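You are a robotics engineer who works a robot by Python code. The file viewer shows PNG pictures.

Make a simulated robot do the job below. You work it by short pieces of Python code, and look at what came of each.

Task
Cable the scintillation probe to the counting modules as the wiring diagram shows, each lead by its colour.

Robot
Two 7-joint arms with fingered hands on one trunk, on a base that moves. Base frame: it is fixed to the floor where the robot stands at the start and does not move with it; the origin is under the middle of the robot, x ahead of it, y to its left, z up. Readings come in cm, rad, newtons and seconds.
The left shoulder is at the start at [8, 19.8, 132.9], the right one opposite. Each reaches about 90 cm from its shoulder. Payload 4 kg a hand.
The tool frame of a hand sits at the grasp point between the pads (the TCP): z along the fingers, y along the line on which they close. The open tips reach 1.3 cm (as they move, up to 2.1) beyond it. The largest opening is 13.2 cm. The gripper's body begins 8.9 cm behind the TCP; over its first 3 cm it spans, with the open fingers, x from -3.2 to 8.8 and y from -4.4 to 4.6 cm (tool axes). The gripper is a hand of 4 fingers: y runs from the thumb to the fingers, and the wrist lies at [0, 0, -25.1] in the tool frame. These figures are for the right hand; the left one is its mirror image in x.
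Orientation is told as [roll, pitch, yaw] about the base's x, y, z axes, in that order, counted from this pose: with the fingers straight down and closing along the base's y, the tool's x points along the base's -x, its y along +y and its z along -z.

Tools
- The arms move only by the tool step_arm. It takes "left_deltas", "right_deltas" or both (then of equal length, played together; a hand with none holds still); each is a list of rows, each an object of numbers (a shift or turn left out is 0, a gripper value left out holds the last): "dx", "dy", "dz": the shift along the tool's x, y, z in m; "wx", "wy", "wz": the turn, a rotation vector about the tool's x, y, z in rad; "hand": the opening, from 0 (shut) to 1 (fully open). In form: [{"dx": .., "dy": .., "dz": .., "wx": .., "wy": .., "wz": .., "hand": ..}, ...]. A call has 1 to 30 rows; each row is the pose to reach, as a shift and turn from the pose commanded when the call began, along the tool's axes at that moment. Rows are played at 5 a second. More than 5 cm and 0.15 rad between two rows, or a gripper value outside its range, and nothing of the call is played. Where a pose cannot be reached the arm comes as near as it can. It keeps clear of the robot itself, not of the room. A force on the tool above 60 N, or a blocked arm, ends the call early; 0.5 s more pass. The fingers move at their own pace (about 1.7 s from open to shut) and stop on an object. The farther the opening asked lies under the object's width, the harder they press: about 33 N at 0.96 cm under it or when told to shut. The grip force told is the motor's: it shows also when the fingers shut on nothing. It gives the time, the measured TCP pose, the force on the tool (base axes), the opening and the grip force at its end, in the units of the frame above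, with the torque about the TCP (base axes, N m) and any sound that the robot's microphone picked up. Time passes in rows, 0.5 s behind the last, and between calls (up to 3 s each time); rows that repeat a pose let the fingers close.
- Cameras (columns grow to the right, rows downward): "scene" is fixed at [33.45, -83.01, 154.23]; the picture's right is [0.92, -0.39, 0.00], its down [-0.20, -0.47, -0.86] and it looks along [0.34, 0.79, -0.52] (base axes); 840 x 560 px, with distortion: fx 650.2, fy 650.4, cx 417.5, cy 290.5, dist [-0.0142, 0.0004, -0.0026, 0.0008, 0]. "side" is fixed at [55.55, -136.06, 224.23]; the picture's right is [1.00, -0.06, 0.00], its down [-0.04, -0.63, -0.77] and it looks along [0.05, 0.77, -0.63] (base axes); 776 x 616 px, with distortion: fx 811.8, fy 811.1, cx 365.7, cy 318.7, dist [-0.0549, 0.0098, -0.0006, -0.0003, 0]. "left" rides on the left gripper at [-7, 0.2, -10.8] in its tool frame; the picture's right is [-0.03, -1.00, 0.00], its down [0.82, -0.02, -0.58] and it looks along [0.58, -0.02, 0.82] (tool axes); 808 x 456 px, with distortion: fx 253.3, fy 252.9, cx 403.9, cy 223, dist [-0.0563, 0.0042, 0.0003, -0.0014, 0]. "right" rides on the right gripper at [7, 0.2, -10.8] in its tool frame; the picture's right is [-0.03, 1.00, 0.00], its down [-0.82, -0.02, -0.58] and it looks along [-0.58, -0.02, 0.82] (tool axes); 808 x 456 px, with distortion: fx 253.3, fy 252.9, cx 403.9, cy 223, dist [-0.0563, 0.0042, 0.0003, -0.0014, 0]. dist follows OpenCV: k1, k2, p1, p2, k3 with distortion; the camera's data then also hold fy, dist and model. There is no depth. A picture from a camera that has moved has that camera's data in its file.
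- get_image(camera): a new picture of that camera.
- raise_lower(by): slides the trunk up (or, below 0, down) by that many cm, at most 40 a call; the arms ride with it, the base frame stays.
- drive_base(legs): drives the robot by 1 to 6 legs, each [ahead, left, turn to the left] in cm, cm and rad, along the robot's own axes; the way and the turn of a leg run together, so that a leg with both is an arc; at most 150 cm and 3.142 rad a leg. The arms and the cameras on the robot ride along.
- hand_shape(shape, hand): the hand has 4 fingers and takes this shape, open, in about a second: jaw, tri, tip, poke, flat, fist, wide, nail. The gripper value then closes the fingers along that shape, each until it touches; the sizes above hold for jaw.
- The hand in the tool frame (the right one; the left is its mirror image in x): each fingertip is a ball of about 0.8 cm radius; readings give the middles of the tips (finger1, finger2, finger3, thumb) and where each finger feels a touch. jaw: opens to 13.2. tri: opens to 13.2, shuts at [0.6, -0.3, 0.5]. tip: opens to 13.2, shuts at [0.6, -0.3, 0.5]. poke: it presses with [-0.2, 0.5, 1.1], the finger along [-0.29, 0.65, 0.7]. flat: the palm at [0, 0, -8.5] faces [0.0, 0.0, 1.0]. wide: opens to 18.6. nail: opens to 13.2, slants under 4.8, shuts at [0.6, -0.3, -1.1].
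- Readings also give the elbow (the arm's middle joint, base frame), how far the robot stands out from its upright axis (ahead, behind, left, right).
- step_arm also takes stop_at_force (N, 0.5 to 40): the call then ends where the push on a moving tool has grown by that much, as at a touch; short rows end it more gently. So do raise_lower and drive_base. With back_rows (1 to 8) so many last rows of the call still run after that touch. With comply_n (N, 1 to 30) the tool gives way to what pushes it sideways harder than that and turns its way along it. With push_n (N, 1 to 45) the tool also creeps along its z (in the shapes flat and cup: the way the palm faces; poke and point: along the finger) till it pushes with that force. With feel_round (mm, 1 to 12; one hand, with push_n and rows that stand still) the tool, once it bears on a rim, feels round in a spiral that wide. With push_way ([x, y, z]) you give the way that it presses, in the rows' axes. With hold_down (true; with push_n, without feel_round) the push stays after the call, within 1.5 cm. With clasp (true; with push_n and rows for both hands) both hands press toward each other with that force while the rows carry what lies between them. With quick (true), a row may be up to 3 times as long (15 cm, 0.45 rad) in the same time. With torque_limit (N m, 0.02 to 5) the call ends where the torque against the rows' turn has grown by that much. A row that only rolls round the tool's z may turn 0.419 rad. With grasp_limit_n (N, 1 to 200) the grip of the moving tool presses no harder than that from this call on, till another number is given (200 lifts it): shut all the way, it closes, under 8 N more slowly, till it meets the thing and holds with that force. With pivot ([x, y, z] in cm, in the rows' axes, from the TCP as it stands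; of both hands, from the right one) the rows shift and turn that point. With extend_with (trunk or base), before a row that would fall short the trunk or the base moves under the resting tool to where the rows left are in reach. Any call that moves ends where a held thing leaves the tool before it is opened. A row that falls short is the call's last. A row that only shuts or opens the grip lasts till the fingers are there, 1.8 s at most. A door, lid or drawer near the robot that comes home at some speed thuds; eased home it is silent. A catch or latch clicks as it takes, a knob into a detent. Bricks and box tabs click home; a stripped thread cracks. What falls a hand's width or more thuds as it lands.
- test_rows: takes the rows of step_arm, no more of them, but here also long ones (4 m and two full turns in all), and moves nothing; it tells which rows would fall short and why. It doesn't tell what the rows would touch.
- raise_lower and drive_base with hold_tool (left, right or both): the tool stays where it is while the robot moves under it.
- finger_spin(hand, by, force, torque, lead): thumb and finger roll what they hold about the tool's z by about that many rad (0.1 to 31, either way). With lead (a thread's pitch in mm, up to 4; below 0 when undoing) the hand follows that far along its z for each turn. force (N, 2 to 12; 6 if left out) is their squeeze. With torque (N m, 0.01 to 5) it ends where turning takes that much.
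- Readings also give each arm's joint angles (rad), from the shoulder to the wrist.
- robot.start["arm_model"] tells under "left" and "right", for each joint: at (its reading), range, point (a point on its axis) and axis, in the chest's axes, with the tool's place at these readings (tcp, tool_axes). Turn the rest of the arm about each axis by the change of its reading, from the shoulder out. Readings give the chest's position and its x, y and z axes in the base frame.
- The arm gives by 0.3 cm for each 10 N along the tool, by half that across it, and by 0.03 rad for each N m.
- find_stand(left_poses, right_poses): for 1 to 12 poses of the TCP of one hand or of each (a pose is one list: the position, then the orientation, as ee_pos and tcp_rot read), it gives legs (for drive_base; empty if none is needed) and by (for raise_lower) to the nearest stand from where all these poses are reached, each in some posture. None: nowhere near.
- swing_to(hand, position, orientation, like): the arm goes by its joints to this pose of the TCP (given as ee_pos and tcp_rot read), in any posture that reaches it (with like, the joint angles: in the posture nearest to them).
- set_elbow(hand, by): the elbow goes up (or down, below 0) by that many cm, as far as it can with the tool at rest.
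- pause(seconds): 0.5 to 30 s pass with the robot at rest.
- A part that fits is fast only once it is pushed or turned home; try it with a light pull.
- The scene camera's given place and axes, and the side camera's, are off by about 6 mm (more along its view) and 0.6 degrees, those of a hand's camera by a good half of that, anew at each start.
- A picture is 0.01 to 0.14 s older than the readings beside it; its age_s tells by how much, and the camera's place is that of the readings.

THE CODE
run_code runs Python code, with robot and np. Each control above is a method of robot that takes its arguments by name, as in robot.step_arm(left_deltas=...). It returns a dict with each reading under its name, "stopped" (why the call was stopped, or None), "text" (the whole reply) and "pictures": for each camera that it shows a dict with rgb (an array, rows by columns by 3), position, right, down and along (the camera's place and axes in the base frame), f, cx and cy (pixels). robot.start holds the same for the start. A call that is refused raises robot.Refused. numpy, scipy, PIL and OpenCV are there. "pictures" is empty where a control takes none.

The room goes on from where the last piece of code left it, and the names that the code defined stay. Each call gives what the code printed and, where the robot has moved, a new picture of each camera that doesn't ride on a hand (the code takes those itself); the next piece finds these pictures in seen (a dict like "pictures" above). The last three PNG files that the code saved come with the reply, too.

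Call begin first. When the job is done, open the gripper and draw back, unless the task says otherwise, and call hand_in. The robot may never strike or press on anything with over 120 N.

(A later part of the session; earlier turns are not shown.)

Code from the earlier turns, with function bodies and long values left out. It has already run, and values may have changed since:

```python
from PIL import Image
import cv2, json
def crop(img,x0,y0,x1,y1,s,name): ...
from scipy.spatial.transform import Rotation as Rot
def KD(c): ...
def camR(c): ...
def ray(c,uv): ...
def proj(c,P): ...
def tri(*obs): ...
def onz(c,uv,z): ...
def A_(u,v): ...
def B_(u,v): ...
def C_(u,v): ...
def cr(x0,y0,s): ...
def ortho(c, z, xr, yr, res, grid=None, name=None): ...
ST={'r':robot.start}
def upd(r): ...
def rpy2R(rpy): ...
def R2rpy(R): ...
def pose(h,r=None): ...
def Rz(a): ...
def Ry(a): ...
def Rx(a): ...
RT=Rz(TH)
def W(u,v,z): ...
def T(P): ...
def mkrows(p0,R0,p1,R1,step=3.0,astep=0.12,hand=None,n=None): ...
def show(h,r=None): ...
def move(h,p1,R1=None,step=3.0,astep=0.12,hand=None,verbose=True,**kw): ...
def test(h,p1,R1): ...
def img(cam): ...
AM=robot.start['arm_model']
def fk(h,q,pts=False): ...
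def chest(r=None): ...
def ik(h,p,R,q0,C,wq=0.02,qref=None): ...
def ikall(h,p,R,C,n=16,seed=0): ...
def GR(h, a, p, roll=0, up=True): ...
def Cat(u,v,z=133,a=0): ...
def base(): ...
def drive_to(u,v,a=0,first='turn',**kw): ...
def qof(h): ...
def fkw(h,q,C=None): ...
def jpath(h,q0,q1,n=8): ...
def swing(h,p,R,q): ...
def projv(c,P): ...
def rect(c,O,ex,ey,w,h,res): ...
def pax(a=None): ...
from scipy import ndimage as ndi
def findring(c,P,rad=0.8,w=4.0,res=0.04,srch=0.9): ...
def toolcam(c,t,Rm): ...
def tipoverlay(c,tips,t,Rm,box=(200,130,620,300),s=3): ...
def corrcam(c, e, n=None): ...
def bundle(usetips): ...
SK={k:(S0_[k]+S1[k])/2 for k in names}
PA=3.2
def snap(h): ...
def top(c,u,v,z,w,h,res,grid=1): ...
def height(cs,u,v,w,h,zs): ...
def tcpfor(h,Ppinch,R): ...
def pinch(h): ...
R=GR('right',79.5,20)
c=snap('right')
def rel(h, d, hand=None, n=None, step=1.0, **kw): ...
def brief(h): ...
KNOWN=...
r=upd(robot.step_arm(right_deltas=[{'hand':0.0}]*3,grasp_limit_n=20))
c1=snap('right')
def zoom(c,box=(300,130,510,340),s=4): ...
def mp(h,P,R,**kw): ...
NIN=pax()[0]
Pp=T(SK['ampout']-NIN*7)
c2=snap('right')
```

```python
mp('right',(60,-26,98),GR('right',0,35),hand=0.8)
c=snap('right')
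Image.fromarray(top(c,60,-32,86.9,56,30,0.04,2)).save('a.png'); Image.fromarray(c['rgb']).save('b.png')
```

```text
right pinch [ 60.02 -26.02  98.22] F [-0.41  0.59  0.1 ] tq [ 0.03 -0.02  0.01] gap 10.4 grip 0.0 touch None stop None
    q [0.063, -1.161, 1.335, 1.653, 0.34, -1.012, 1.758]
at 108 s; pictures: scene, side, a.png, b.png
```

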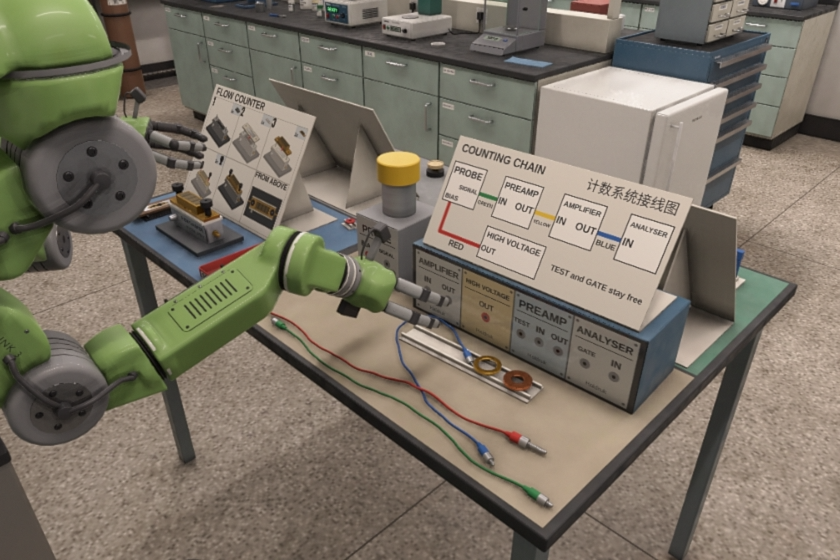

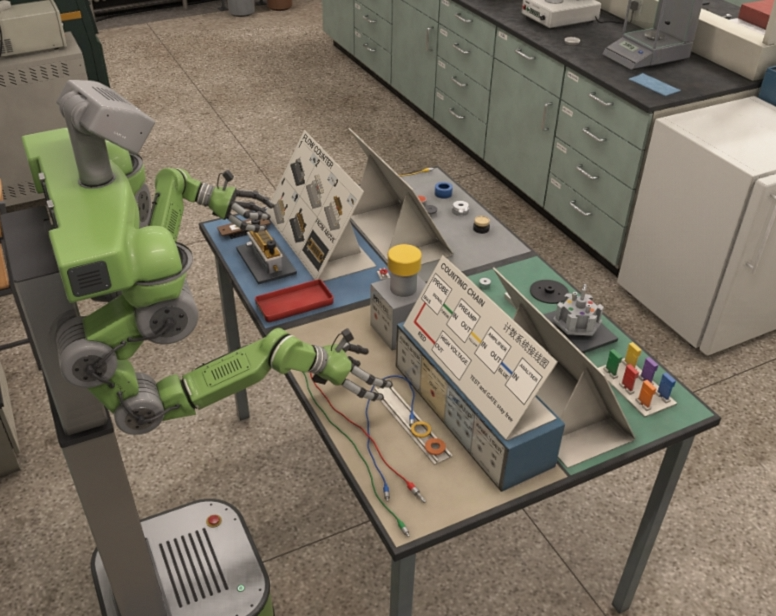

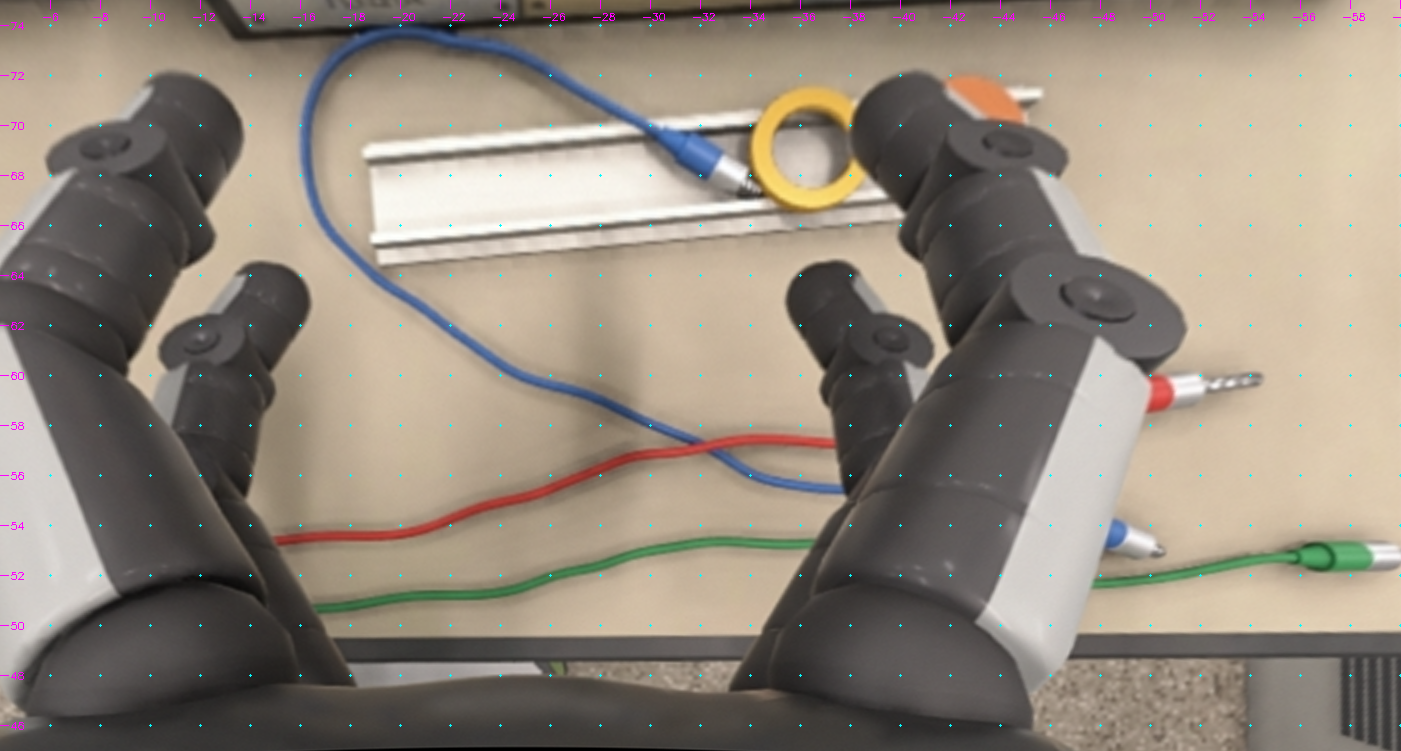

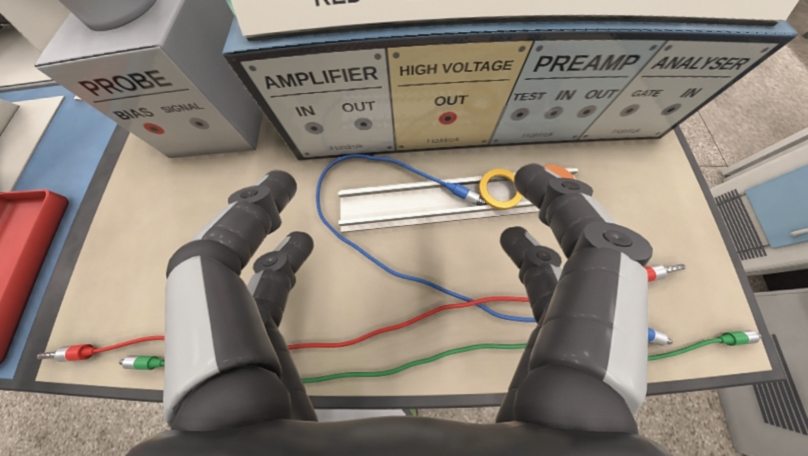

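```python
cA=c
mp('right',(62,-36,99),GR('right',20,30),hand=1.0)
cB=snap('right')
mp('left',(58,14,104),GR('left',-40,22),hand=1.0)
mp('left',(62,-6,98),GR('left',-55,22),hand=1.0)
cC=snap('left')
Image.fromarray(np.vstack([zoom(cB,(200,80,620,300),3),zoom(cC,(200,60,620,300),3)])).save('a.png')
```

```text
right pinch [ 60.04 -26.01  98.23] F [-0.62  0.35  0.9 ] tq [-0.01  0.    0.  ] gap 12.4 grip 0.0 touch None stop stopped in row 1 (right hand): the arm was blocked (arm near the robot's body); the commanded pose is now the measured one
   >> ["stopped in row 1 (right hand): the arm was blocked (arm near the robot's body); the commanded pose is now the measured one"]
    q [0.063, -1.089, 1.258, 1.733, 0.365, -1.105, 1.792]
left pinch [ 56.9   25.61 107.53] F [0.22 0.56 0.4 ] tq [-0.01  0.03  0.01] gap 11.53 grip 0.0 touch None stop stopped in row 4 (left hand): the arm was blocked (arm near the robot's body); the commanded pose is now the measured one
   >> ["stopped in row 4 (left hand): the arm was blocked (arm near the robot's body); the commanded pose is now the measured one"]
    q [0.895, -0.731, 1.339, 1.457, 1.881, -2.033, 1.178]
left pinch [ 56.8   25.58 107.7 ] F [-0.59 -0.95  0.1 ] tq [0.02 0.   0.  ] gap 12.9 grip 0.0 touch None stop stopped in row 2 (left hand): the arm was blocked (arm near the robot's body); the commanded pose is now the measured one
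   >> ["stopped in row 2 (left hand): the arm was blocked (arm near the robot's body); the commanded pose is now the measured one"]
    q [0.895, -0.733, 1.34, 1.456, 1.881, -2.033, 1.18]
at 112 s; pictures: scene, side, a.png
```

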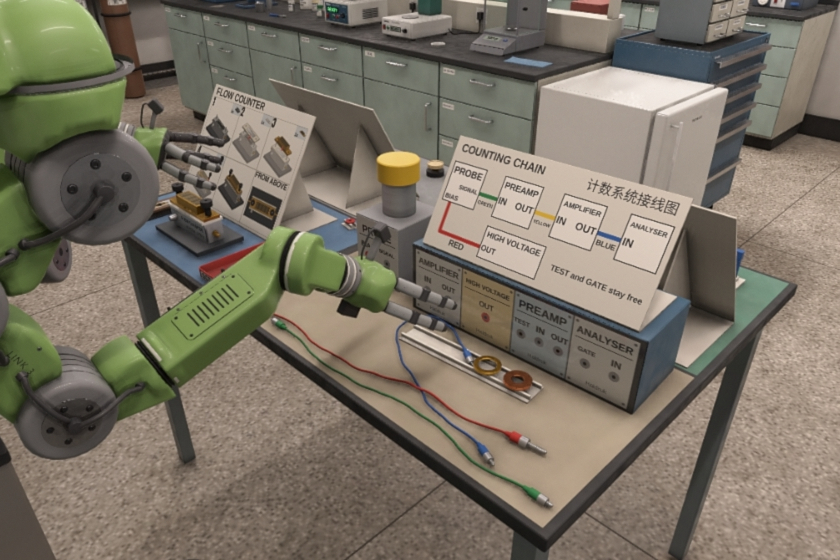

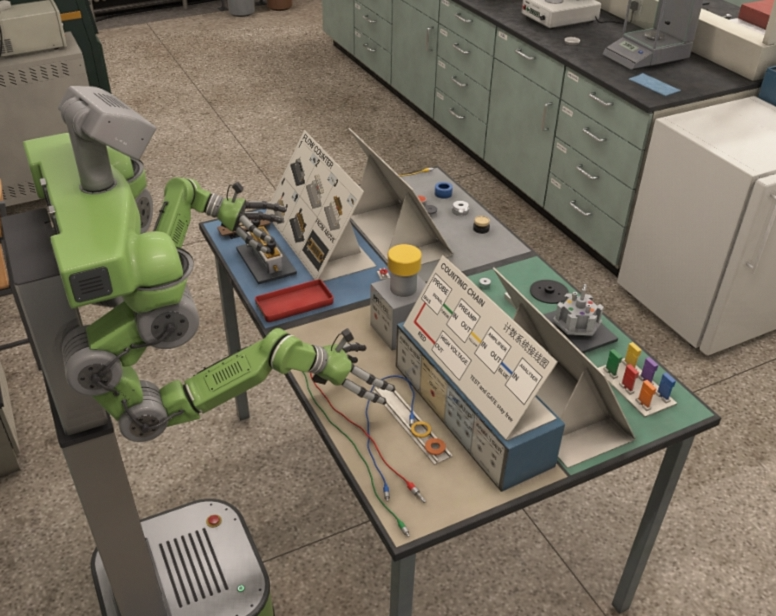

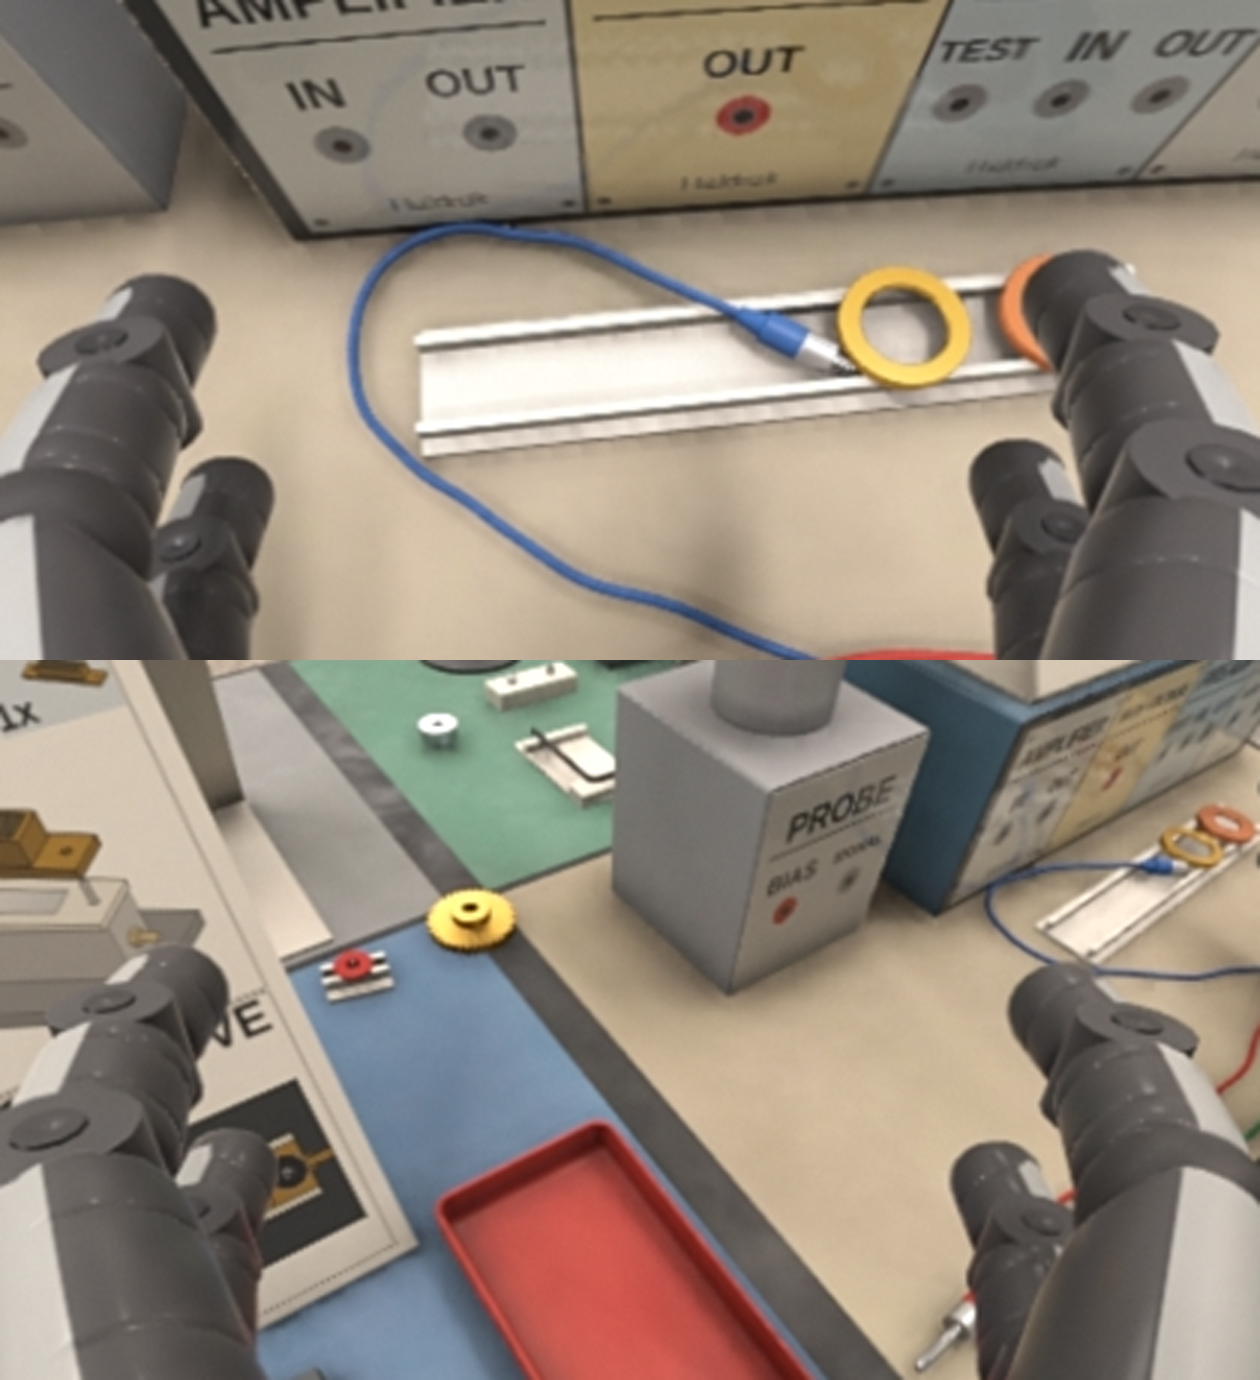

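```python
r=drive_to(-2,-7,0,hold_tool='both'); show('left'); show('right'); print(r['text'][-400:])
def shoulder(h):
    c,Rc=chest(); return c+Rc@np.array(AM[h]['point'][1])
def wr(h,p,R):
    w=p-25.1*R[:,2]; d=w-shoulder(h); return np.hypot(d[0],d[1]),d[2],np.linalg.norm(d)
def chk(h,p1,R1):
    p0,R0=pose(h); w=Rot.from_matrix(R0.T@R1).as_rotvec(); o=[]
    for s in np.linspace(0,1,8):
        o.append(wr(h,p0+(p1-p0)*s,R0@Rot.from_rotvec(w*s).as_matrix()))
    o=np.array(o); return o[:,0].min(),o[:,2].max(),o[0,0]
def mp(h,P,R,force=False,**kw):
    kw.setdefault('verbose',False); p1=tcpfor(h,W(*P),R)
    lo,hi,st=chk(h,p1,R)
    if not force and ((lo<32 and lo<st-0.3) or hi>63): raise Exception('reach check: %.1f %.1f'%(lo,hi))
    r=move(h,p1,R,**kw); brief(h); print('    q',r[h+'_joint angles'],'reach %.0f %.0f'%(lo,hi))
    if r['stopped'] and 'stop_at_force' not in kw: raise Exception(r['stopped'])
    return r
for h in ['left','right']: print(wr(h,*pose(h)))
```

```text
base [-1.81 -7.25] 0.01402997886662256 None [65.4, 27.5, 51.2, 27.5]
left uvz [ 56.91  25.45 109.54] rpy [-0.012, -1.205, -0.188] F(uvz) [0.93 0.18 0.  ] gap 12.9 grip 0.0 q [0.689, -0.26, 1.203, 1.087, 1.66, -1.777, 1.094] elb [ 14.94  19.79 108.23] stopped None
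right uvz [ 60.78 -26.11  99.85] rpy [0.004, 0.963, -2.764] F(uvz) [ 0.21 -0.3   0.4 ] gap 13.18 grip 0.2 q [-0.024, -0.59, 1.276, 1.248, 0.284, -1.138, 1.906] elb [ 10.14 -27.04 106.7 ] stopped None
52], [1.83, -7.39, 0.56]]
right_joint angles: [-0.024, -0.59, 1.276, 1.248, 0.284, -1.138, 1.906]
right_elbow: [19.27, -21.51, 106.7]
trunk travel left (down, up): [-72.4, 11.6]
robot x, y, heading: [0.95, -7.41, 0.372]
stands out: [65.4, 27.5, 51.2, 27.5]
chest position: [0.92, -7.27, 131.46]
chest axes: [[0.9321, 0.3622, -0.001], [-0.3622, 0.9321, -0.0005], [0.0008, 0.0008, 1.0]]
stops so far: 4
(np.float64(40.301066365516256), np.float64(-12.96486588517594), np.float64(42.33513549781487))
(np.float64(34.137962490855784), np.float64(-17.288582829842426), np.float64(38.266115288743364))
at 115 s; pictures: scene, side
```

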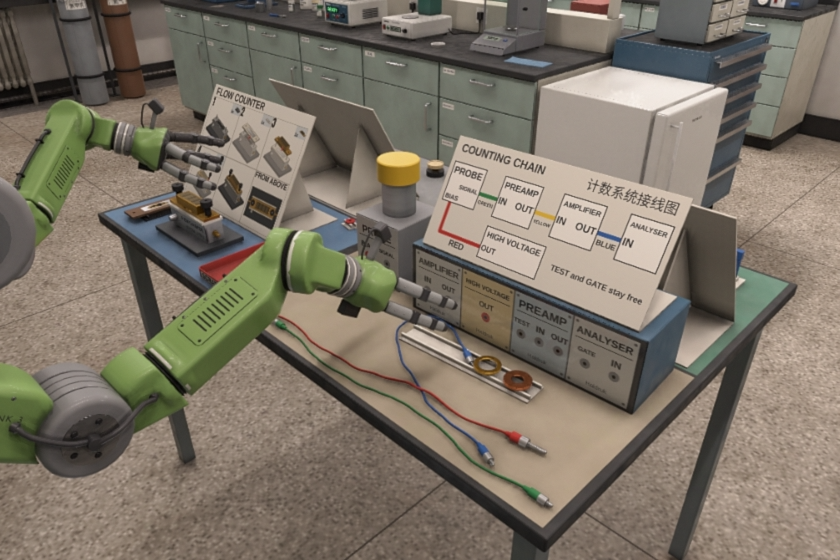

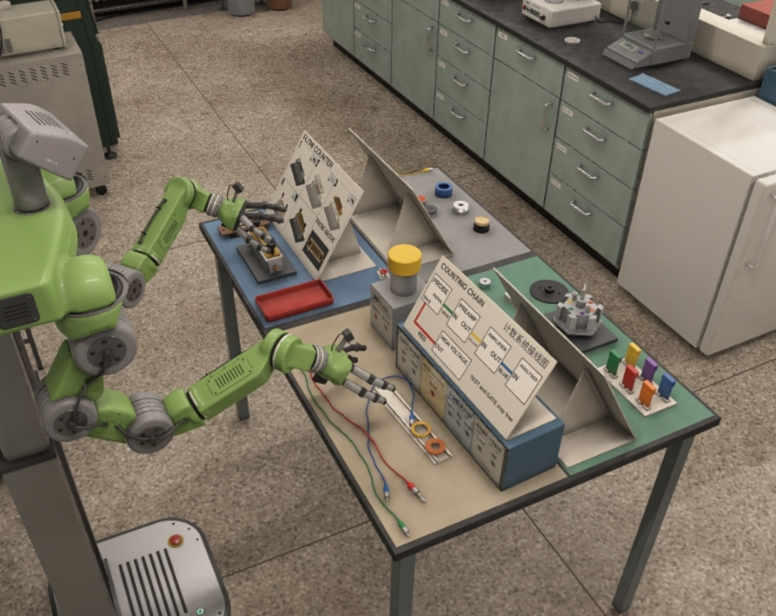

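```python
mp('left',(58,10,104),GR('left',-50,20),hand=1.0)
mp('left',(63,-6,97),GR('left',-70,20),hand=1.0)
cC=snap('left')
def cscore(c,col):
    i=c['rgb'].astype(float); r,g,b=i[...,0],i[...,1],i[...,2]; s=r+g+b+30
    if col=='blue': return (b-r)/s*3
    if col=='red': return (r-np.maximum(g,b))/s*3-0.3
    if col=='green': return (g-np.maximum(r,b))/s*3
    if col=='yellow': return (np.minimum(r,g)-b)/s*3-0.4
def raysearch(c1,uv,c2,col,zs=np.arange(86.2,93,0.05)):
    sc=ndi.gaussian_filter(cscore(c2,col),0.7); P=np.array([onz(c1,uv,z) for z in zs]); q=projv(c2,P)
    v=ndi.map_coordinates(sc,[q[:,1],q[:,0]],order=1); i=np.argmax(v); return T(P[i]),round(v[i],2)
z_=cr(200,80,3)
for uv in [(700,617),(600,586),(480,505),(420,466),(370,415),(354,350),(362,295),(400,247),(460,228),(560,240),(650,277),(720,307),(780,334)]:
    print(uv,raysearch(cB,z_(*uv),cC,'blue'))
Image.fromarray(zoom(cC,(200,100,620,340),3)).save('a.png')
```

```text
left pinch [ 58.16  10.01 103.97] F [-0.48 -0.67  0.5 ] tq [ 0.   -0.02 -0.01] gap 12.9 grip 0.2 touch None stop None
    q [0.396, -0.298, 1.14, 1.096, 1.66, -1.714, 0.972] reach 40 43
left pinch [63.01 -6.   96.92] F [ 0.9  -0.46 -0.4 ] tq [ 0.02 -0.02  0.01] gap 12.9 grip 0.0 touch None stop None
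    q [0.072, 0.133, 0.815, 0.73, 1.66, -1.611, 0.681] reach 40 54
(700, 617) (array([ 58.85, -28.49,  86.35]), np.float64(0.26))
(600, 586) (array([ 59.92, -25.23,  86.35]), np.float64(0.37))
(480, 505) (array([ 62.8 , -21.08,  86.2 ]), np.float64(0.31))
(420, 466) (array([ 64.26, -18.87,  86.2 ]), np.float64(0.39))
(370, 415) (array([ 66.23, -16.89,  86.25]), np.float64(0.34))
(354, 350) (array([ 68.88, -16.02,  86.25]), np.float64(0.35))
(362, 295) (array([ 71.1 , -16.17,  86.5 ]), np.float64(0.36))
(400, 247) (array([ 73.07, -17.53,  86.7 ]), np.float64(0.4))
(460, 228) (array([ 74.22, -19.72,  86.2 ]), np.float64(0.46))
(560, 240) (array([ 72.69, -23.86,  87.4 ]), np.float64(0.35))
(650, 277) (array([ 70.86, -27.19,  87.6 ]), np.float64(0.23))
(720, 307) (array([ 68.81, -29.47,  88.95]), np.float64(0.44))
(780, 334) (array([ 68.68, -31.81,  87.1 ]), np.float64(0.83))
at 119 s; pictures: scene, side, a.png
```

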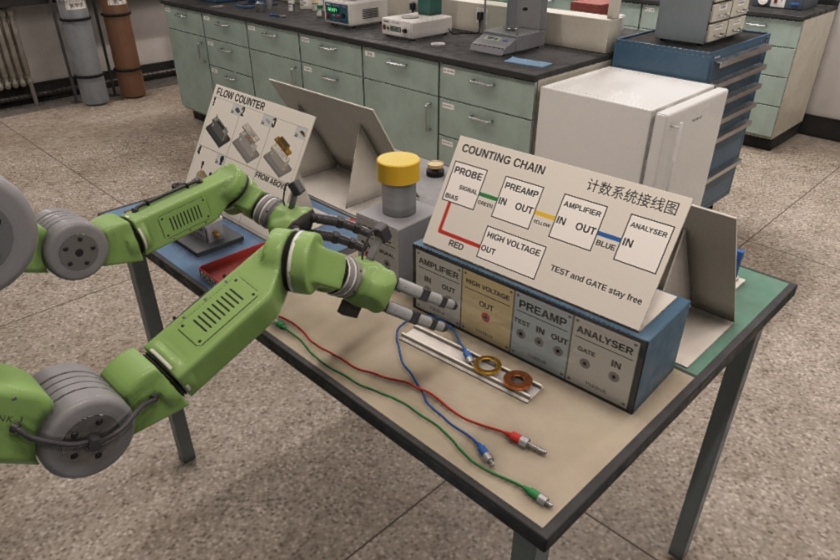

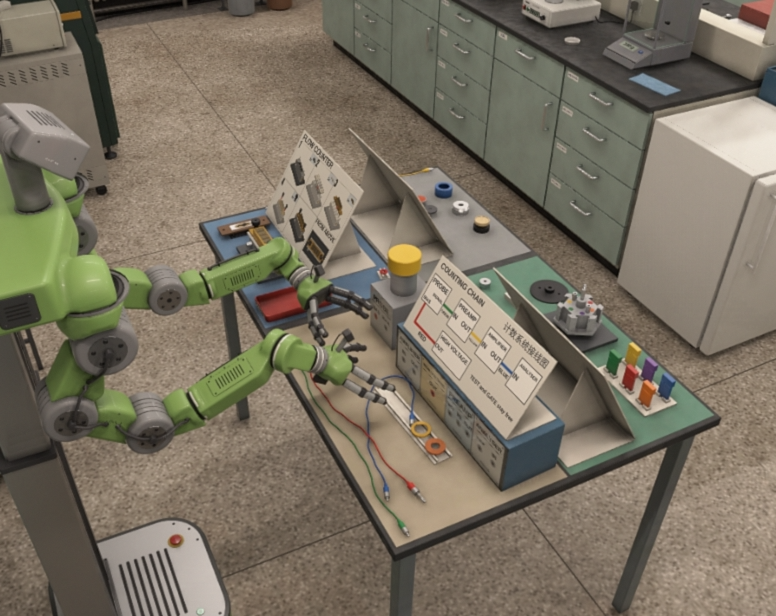

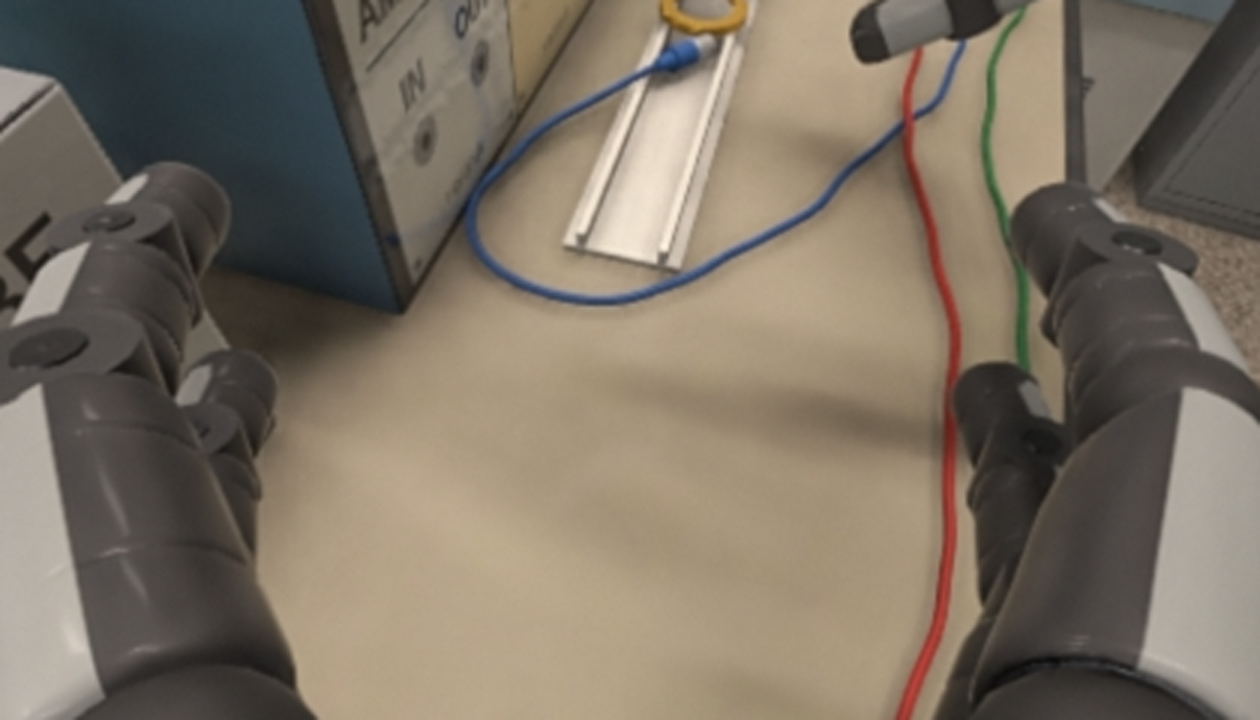

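```python
ZT=86.15
mp('left',(61,5,98),GR('left',-70,15),hand=1.0)
R=GR('right',18,55)
mp('right',(66,-18,95),R,hand=0.1)
mp('right',(67.4,-16.35,89.5),R,step=1.5,stop_at_force=4)
c=snap('right'); cl=snap('left')
Image.fromarray(top(c,67.4,-16.4,86.35,12,9,0.012)).save('a.png'); Image.fromarray(zoom(cl,(250,80,560,300),3)).save('b.png')
```

```text
left pinch [61.21  5.09 97.97] F [ 0.36 -1.    0.9 ] tq [-0.01  0.03  0.01] gap 12.9 grip 0.1 touch None stop None
    q [0.318, 0.14, 0.815, 0.684, 1.913, -1.89, 0.674] reach 49 55
right pinch [ 65.97 -17.84  95.1 ] F [0.03 0.63 0.8 ] tq [0.01 0.02 0.02] gap 7.24 grip 0.1 touch None stop None
    q [-0.106, 0.003, 1.19, 0.675, 0.562, -1.511, 1.805] reach 34 50
right pinch [ 67.4  -16.54  89.58] F [ 0.24  0.34 -0.2 ] tq [-0.01  0.03  0.01] gap 1.29 grip 0.0 touch None stop None
    q [-0.127, 0.08, 1.028, 0.618, 0.497, -1.321, 1.731] reach 47 53
at 125 s; pictures: scene, side, a.png, b.png
```

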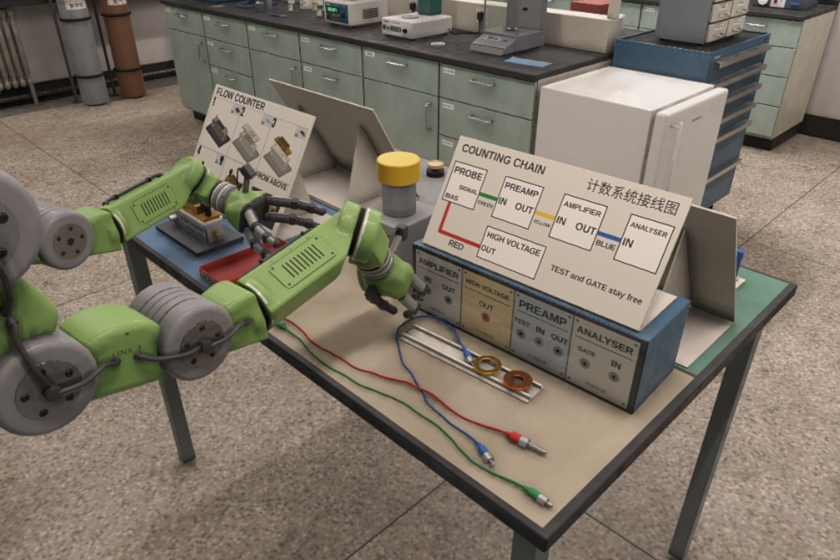

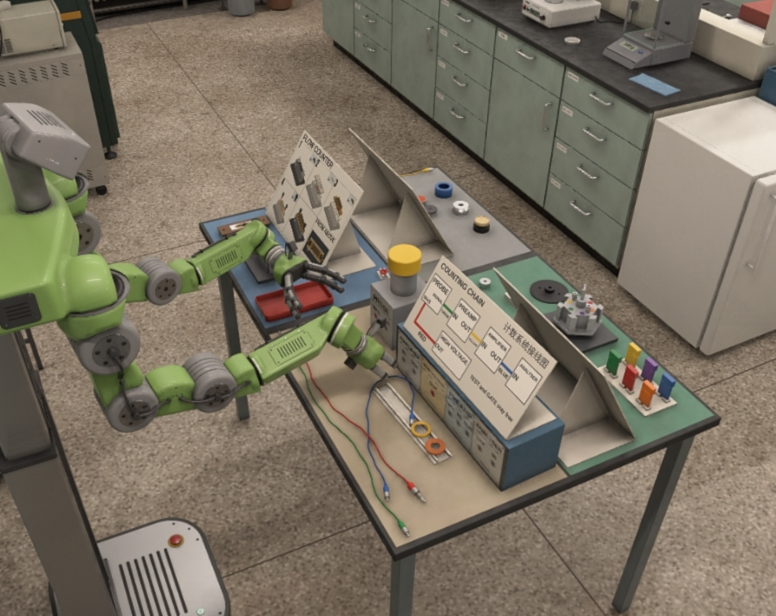

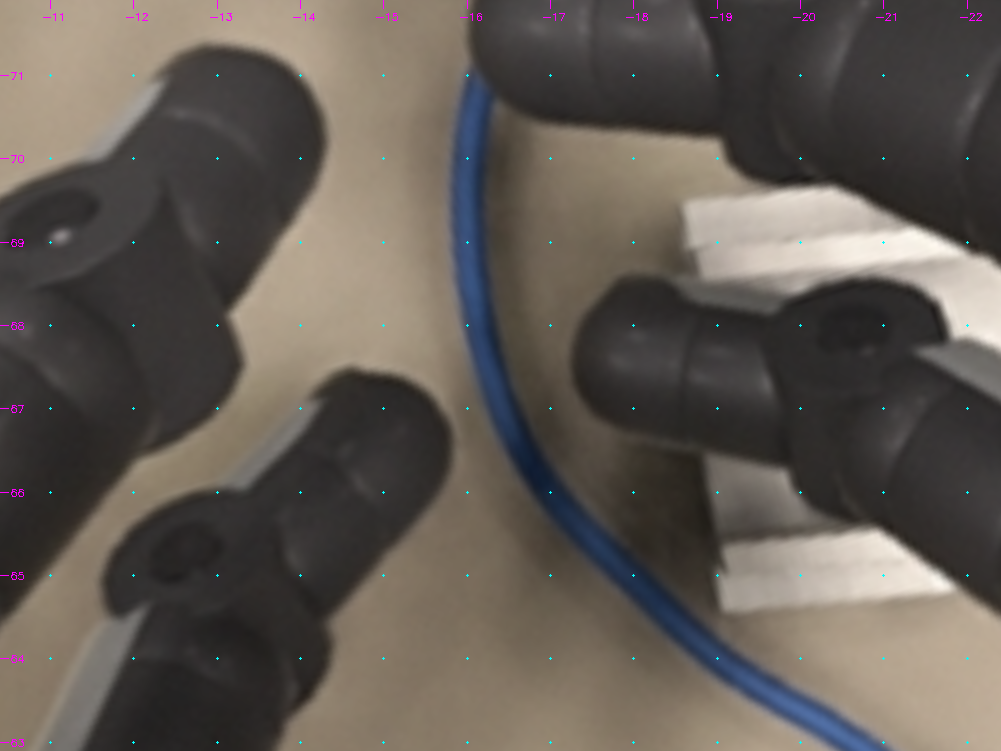

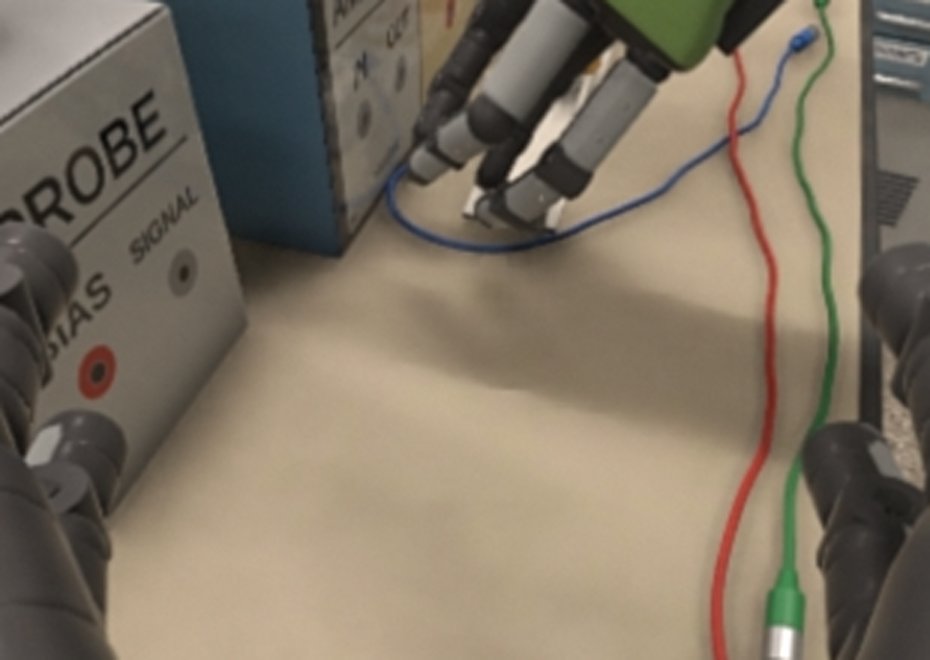

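```python
mp('right',(67.45,-16.3,87.6),R,step=0.8,stop_at_force=3)
mp('right',(67.45,-16.3,86.6),R,step=0.15,stop_at_force=2.5)
r=upd(robot.step_arm(right_deltas=[{'hand':0.0}]*3,grasp_limit_n=8)); brief('right'); print(r['right_fingertips'])
c1=snap('right')
rel('right',[0,0,1.8],step=0.5); brief('right'); print(ST['r']['right_fingertips'])
c2=snap('right'); cl=snap('left')
Image.fromarray(np.hstack([zoom(c1),zoom(c2)])).save('a.png'); Image.fromarray(zoom(cl,(250,80,560,300),3)).save('b.png')
```

```text
right pinch [ 67.5  -16.17  87.51] F [0.54 0.   0.3 ] tq [-0.01 -0.01  0.01] gap 1.29 grip 0.1 touch None stop None
    q [-0.136, 0.098, 0.981, 0.6, 0.466, -1.267, 1.719] reach 49 54
right pinch [ 67.36 -16.35  87.24] F [ 0.36 -0.46  1.3 ] tq [-0.04 -0.01  0.01] gap 1.35 grip 0.0 touch [None, [-2.28, 1.3, 1.49], None, None] stop stopped in row 7 (right hand): the force on the tool changed by as much as was asked; the commanded pose now lies on the row's line, as far along as the tool got
   >> ["stopped in row 7 (right hand): the force on the tool changed by as much as was asked; the commanded pose now lies on the row's line, as far along as the tool got"]
    q [-0.134, 0.098, 0.972, 0.6, 0.464, -1.257, 1.714] reach 49 54
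right pinch [ 67.37 -16.31  87.24] F [ 0.28 -0.11 -0.2 ] tq [ 0.01  0.01 -0.03] gap 0.0 grip 8.5 touch None stop None
[[1.81, 0.46, 0.49], [-1.81, 0.55, 0.54], [-1.81, -0.54, 0.41], [1.79, -0.57, 0.46]]
right pinch [ 67.52 -16.32  88.86] F [ 0.48  0.13 -0.4 ] tq [ 0.04 -0.01  0.04] gap 0.0 grip 8.0 touch None stop None
[[1.81, 0.46, 0.49], [-1.81, 0.55, 0.54], [-1.81, -0.54, 0.41], [1.79, -0.57, 0.46]]
at 130 s; pictures: scene, side, a.png, b.png
```

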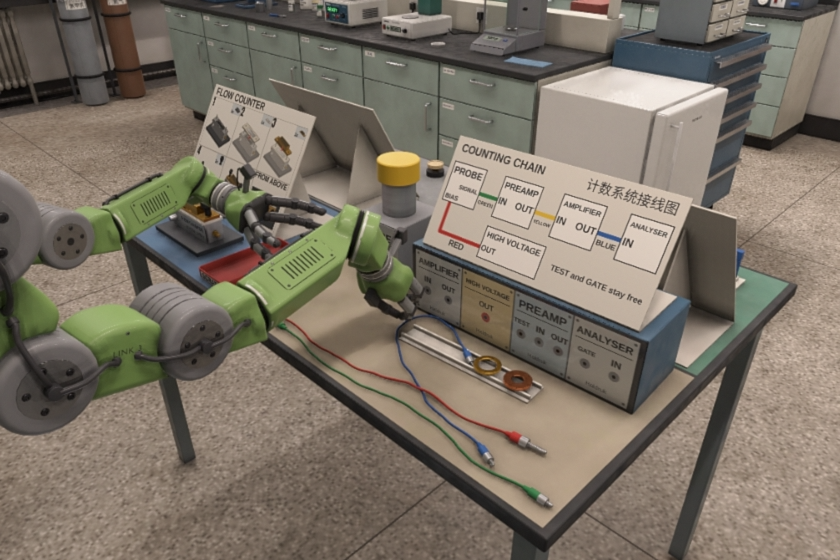

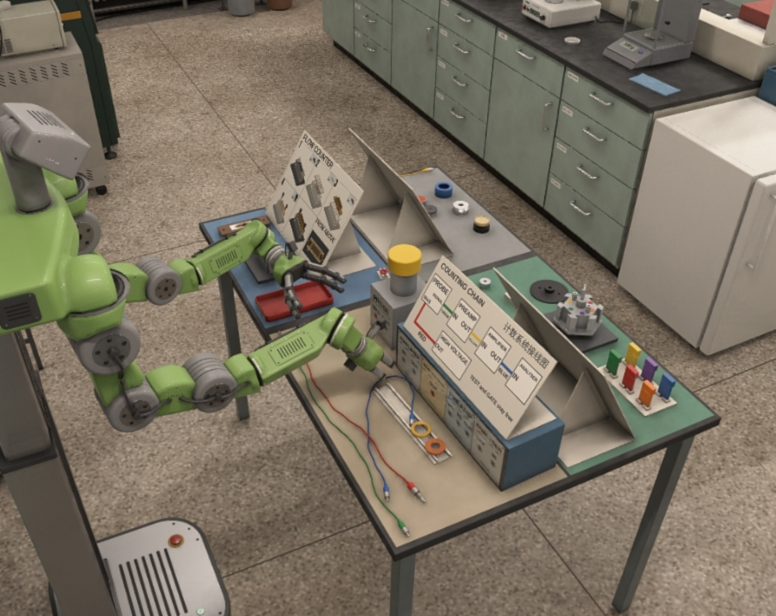

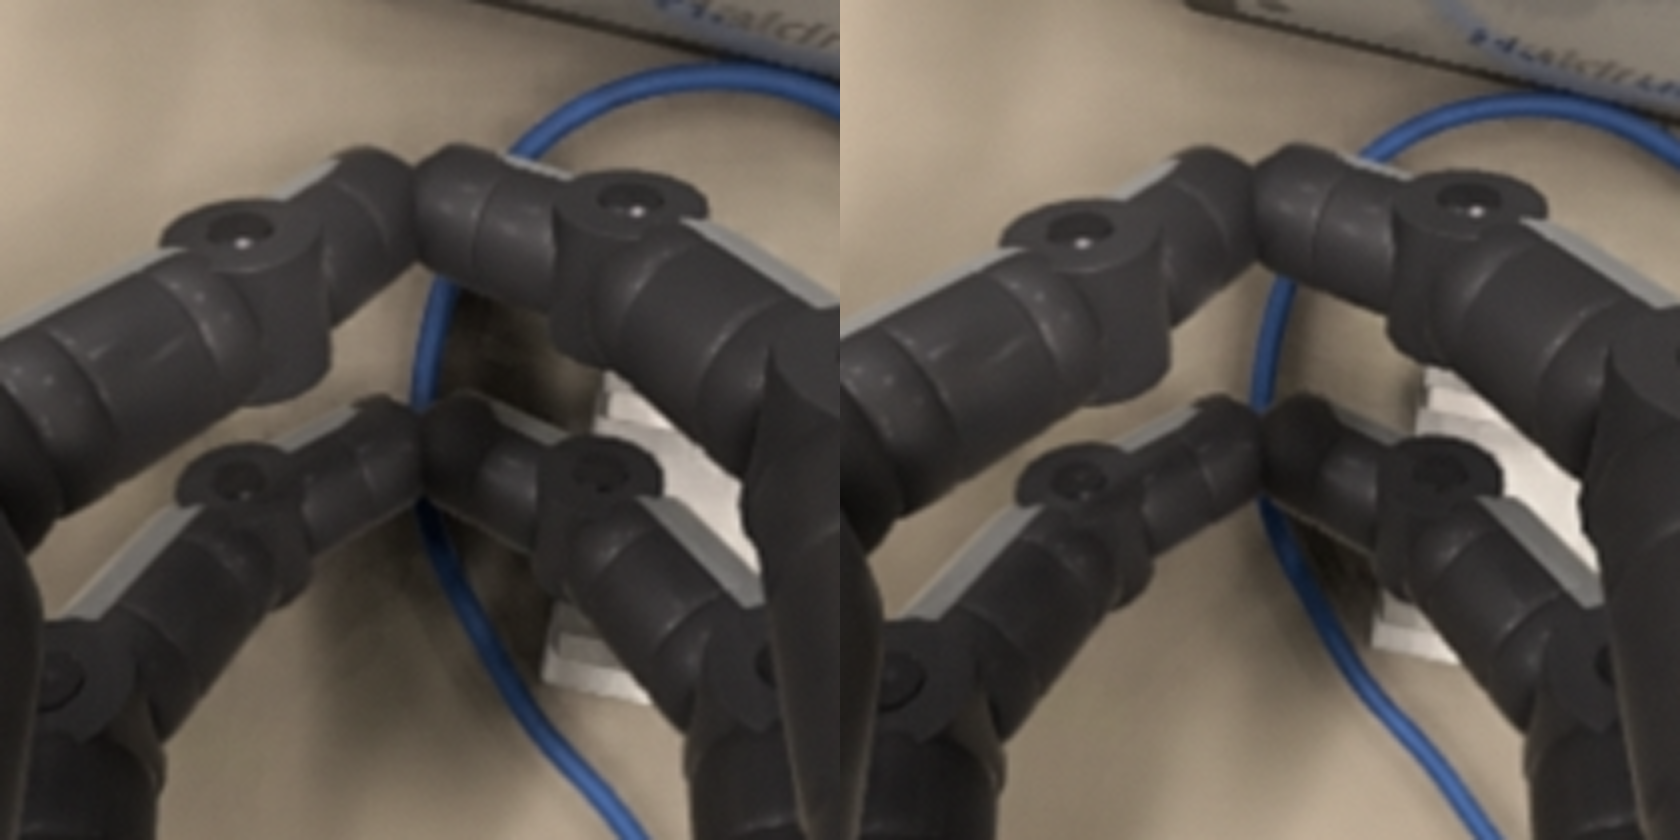

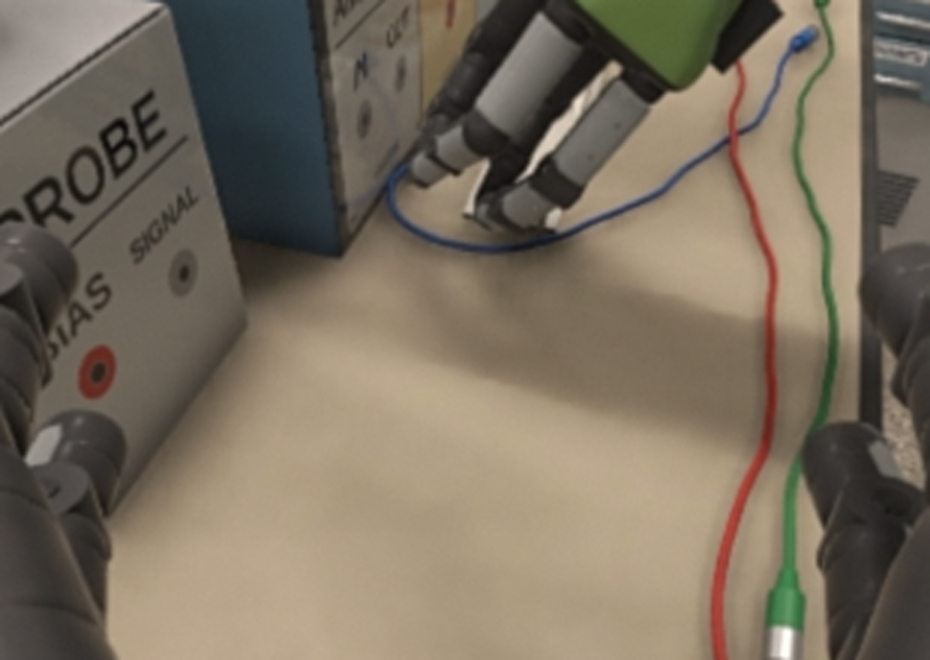

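```python
ZT=86.13
r=upd(robot.step_arm(right_deltas=[{'hand':0.14}]))
mp('right',(67.3,-15.95,87.7),R,step=0.8,stop_at_force=3)
mp('right',(67.3,-15.95,86.7),R,step=0.15,stop_at_force=2.0)
z0=T(pinch('right'))[2]
mp('right',(66.8,-11,z0-0.03),R,step=0.7)
c1=snap('right'); cl=snap('left')
Image.fromarray(c1['rgb']).save('a.png'); Image.fromarray(zoom(cl,(250,80,560,300),3)).save('b.png')
```

```text
right pinch [ 67.34 -15.93  87.67] F [ 0.68  0.38 -0.4 ] tq [ 0.04  0.02 -0.02] gap 1.9 grip 0.0 touch None stop None
    q [-0.143, 0.094, 0.986, 0.6, 0.463, -1.269, 1.728] reach 49 54
right pinch [ 67.45 -15.93  86.95] F [-0.11  0.26  0.7 ] tq [-0.04  0.03 -0.02] gap 1.9 grip 0.1 touch [None, None, [-2.3, -1.6, 1.31], None] stop stopped in row 7 (right hand): the force on the tool changed by as much as was asked; the commanded pose now lies on the row's line, as far along as the tool got
   >> ["stopped in row 7 (right hand): the force on the tool changed by as much as was asked; the commanded pose now lies on the row's line, as far along as the tool got"]
    q [-0.141, 0.103, 0.97, 0.593, 0.459, -1.251, 1.719] reach 49 54
right pinch [ 66.7  -10.83  87.04] F [-0.34  0.24  0.3 ] tq [-0.01  0.03  0.01] gap 1.9 grip 0.1 touch None stop None
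    q [-0.241, 0.12, 0.967, 0.574, 0.394, -1.241, 1.831] reach 49 54
at 137 s; pictures: scene, side, a.png, b.png
```

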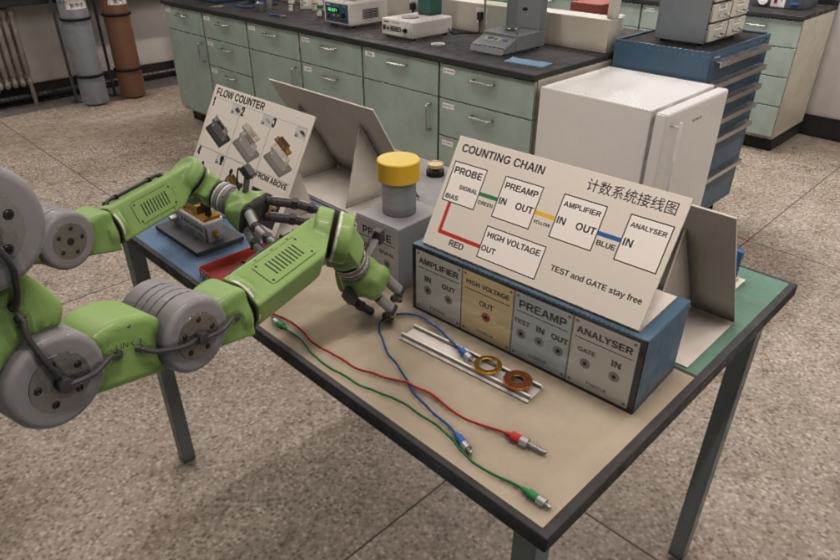

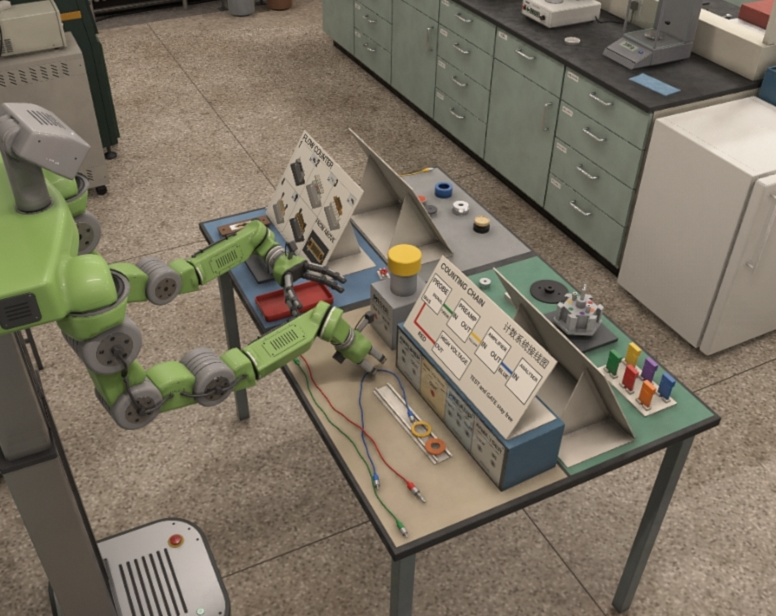

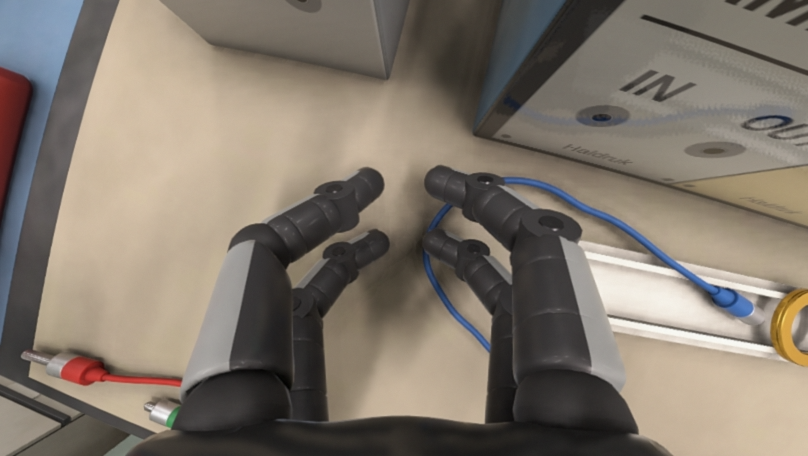

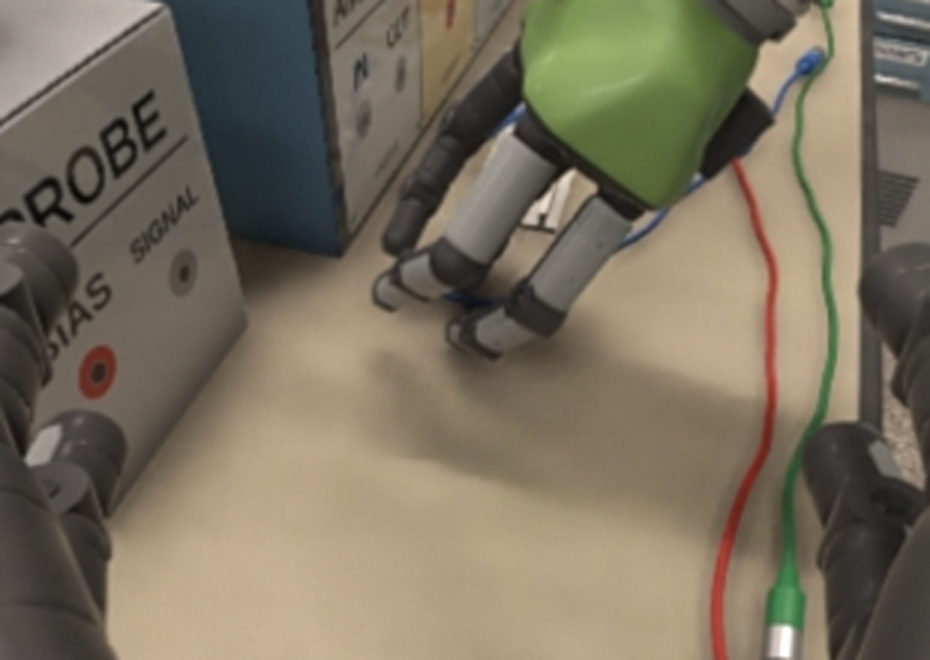

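```python
def way(h,d): return [float(x) for x in pose(h)[1].T@(RT@np.array(d,float))]
r=upd(robot.step_arm(right_deltas=[{}]*6,push_n=4,push_way=way('right',[0,0,-1]))); brief('right')
r=upd(robot.step_arm(right_deltas=[{'hand':0.06}]*6,push_n=4,push_way=way('right',[0,0,-1]))); brief('right')
r=upd(robot.step_arm(right_deltas=[{'hand':0.0}]*6,push_n=4,push_way=way('right',[0,0,-1]),grasp_limit_n=20)); brief('right'); print(r['right_fingertips'])
c1=snap('right')
rel('right',[0,0,1.5],step=0.5); brief('right'); print(ST['r']['right_fingertips'])
c2=snap('right'); cl=snap('left')
Image.fromarray(np.hstack([zoom(c1),zoom(c2)])).save('a.png'); Image.fromarray(zoom(cl,(250,80,560,300),3)).save('b.png')
```

```text
right pinch [ 66.69 -10.83  87.02] F [-2.23  0.33  4.6 ] tq [-0.02  0.07  0.  ] gap 1.83 grip 0.1 touch [None, [-2.32, 1.6, 1.43], [-2.3, -1.56, 1.44], None] stop None
right pinch [ 66.71 -10.8   87.01] F [-0.35 -0.08  5.2 ] tq [-0.03  0.1   0.01] gap 0.8 grip 0.1 touch [None, [-2.33, 1.05, 1.39], [-2.27, -1.04, 1.41], None] stop None
right pinch [ 66.62 -10.87  87.15] F [0.58 1.49 2.1 ] tq [-0.01  0.04 -0.06] gap 0.03 grip 20.3 touch None stop None
[[1.87, 0.63, 0.6], [-1.84, 0.4, 0.51], [-1.75, -0.6, 0.57], [1.84, -0.42, 0.52]]
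right pinch [ 66.69 -10.91  88.32] F [-0.92 -1.25  1.1 ] tq [-0.02  0.01 -0.01] gap 0.03 grip 19.2 touch None stop None
[[1.87, 0.63, 0.6], [-1.84, 0.4, 0.51], [-1.76, -0.51, 0.61], [1.84, -0.42, 0.52]]
at 144 s; pictures: scene, side, a.png, b.png
```

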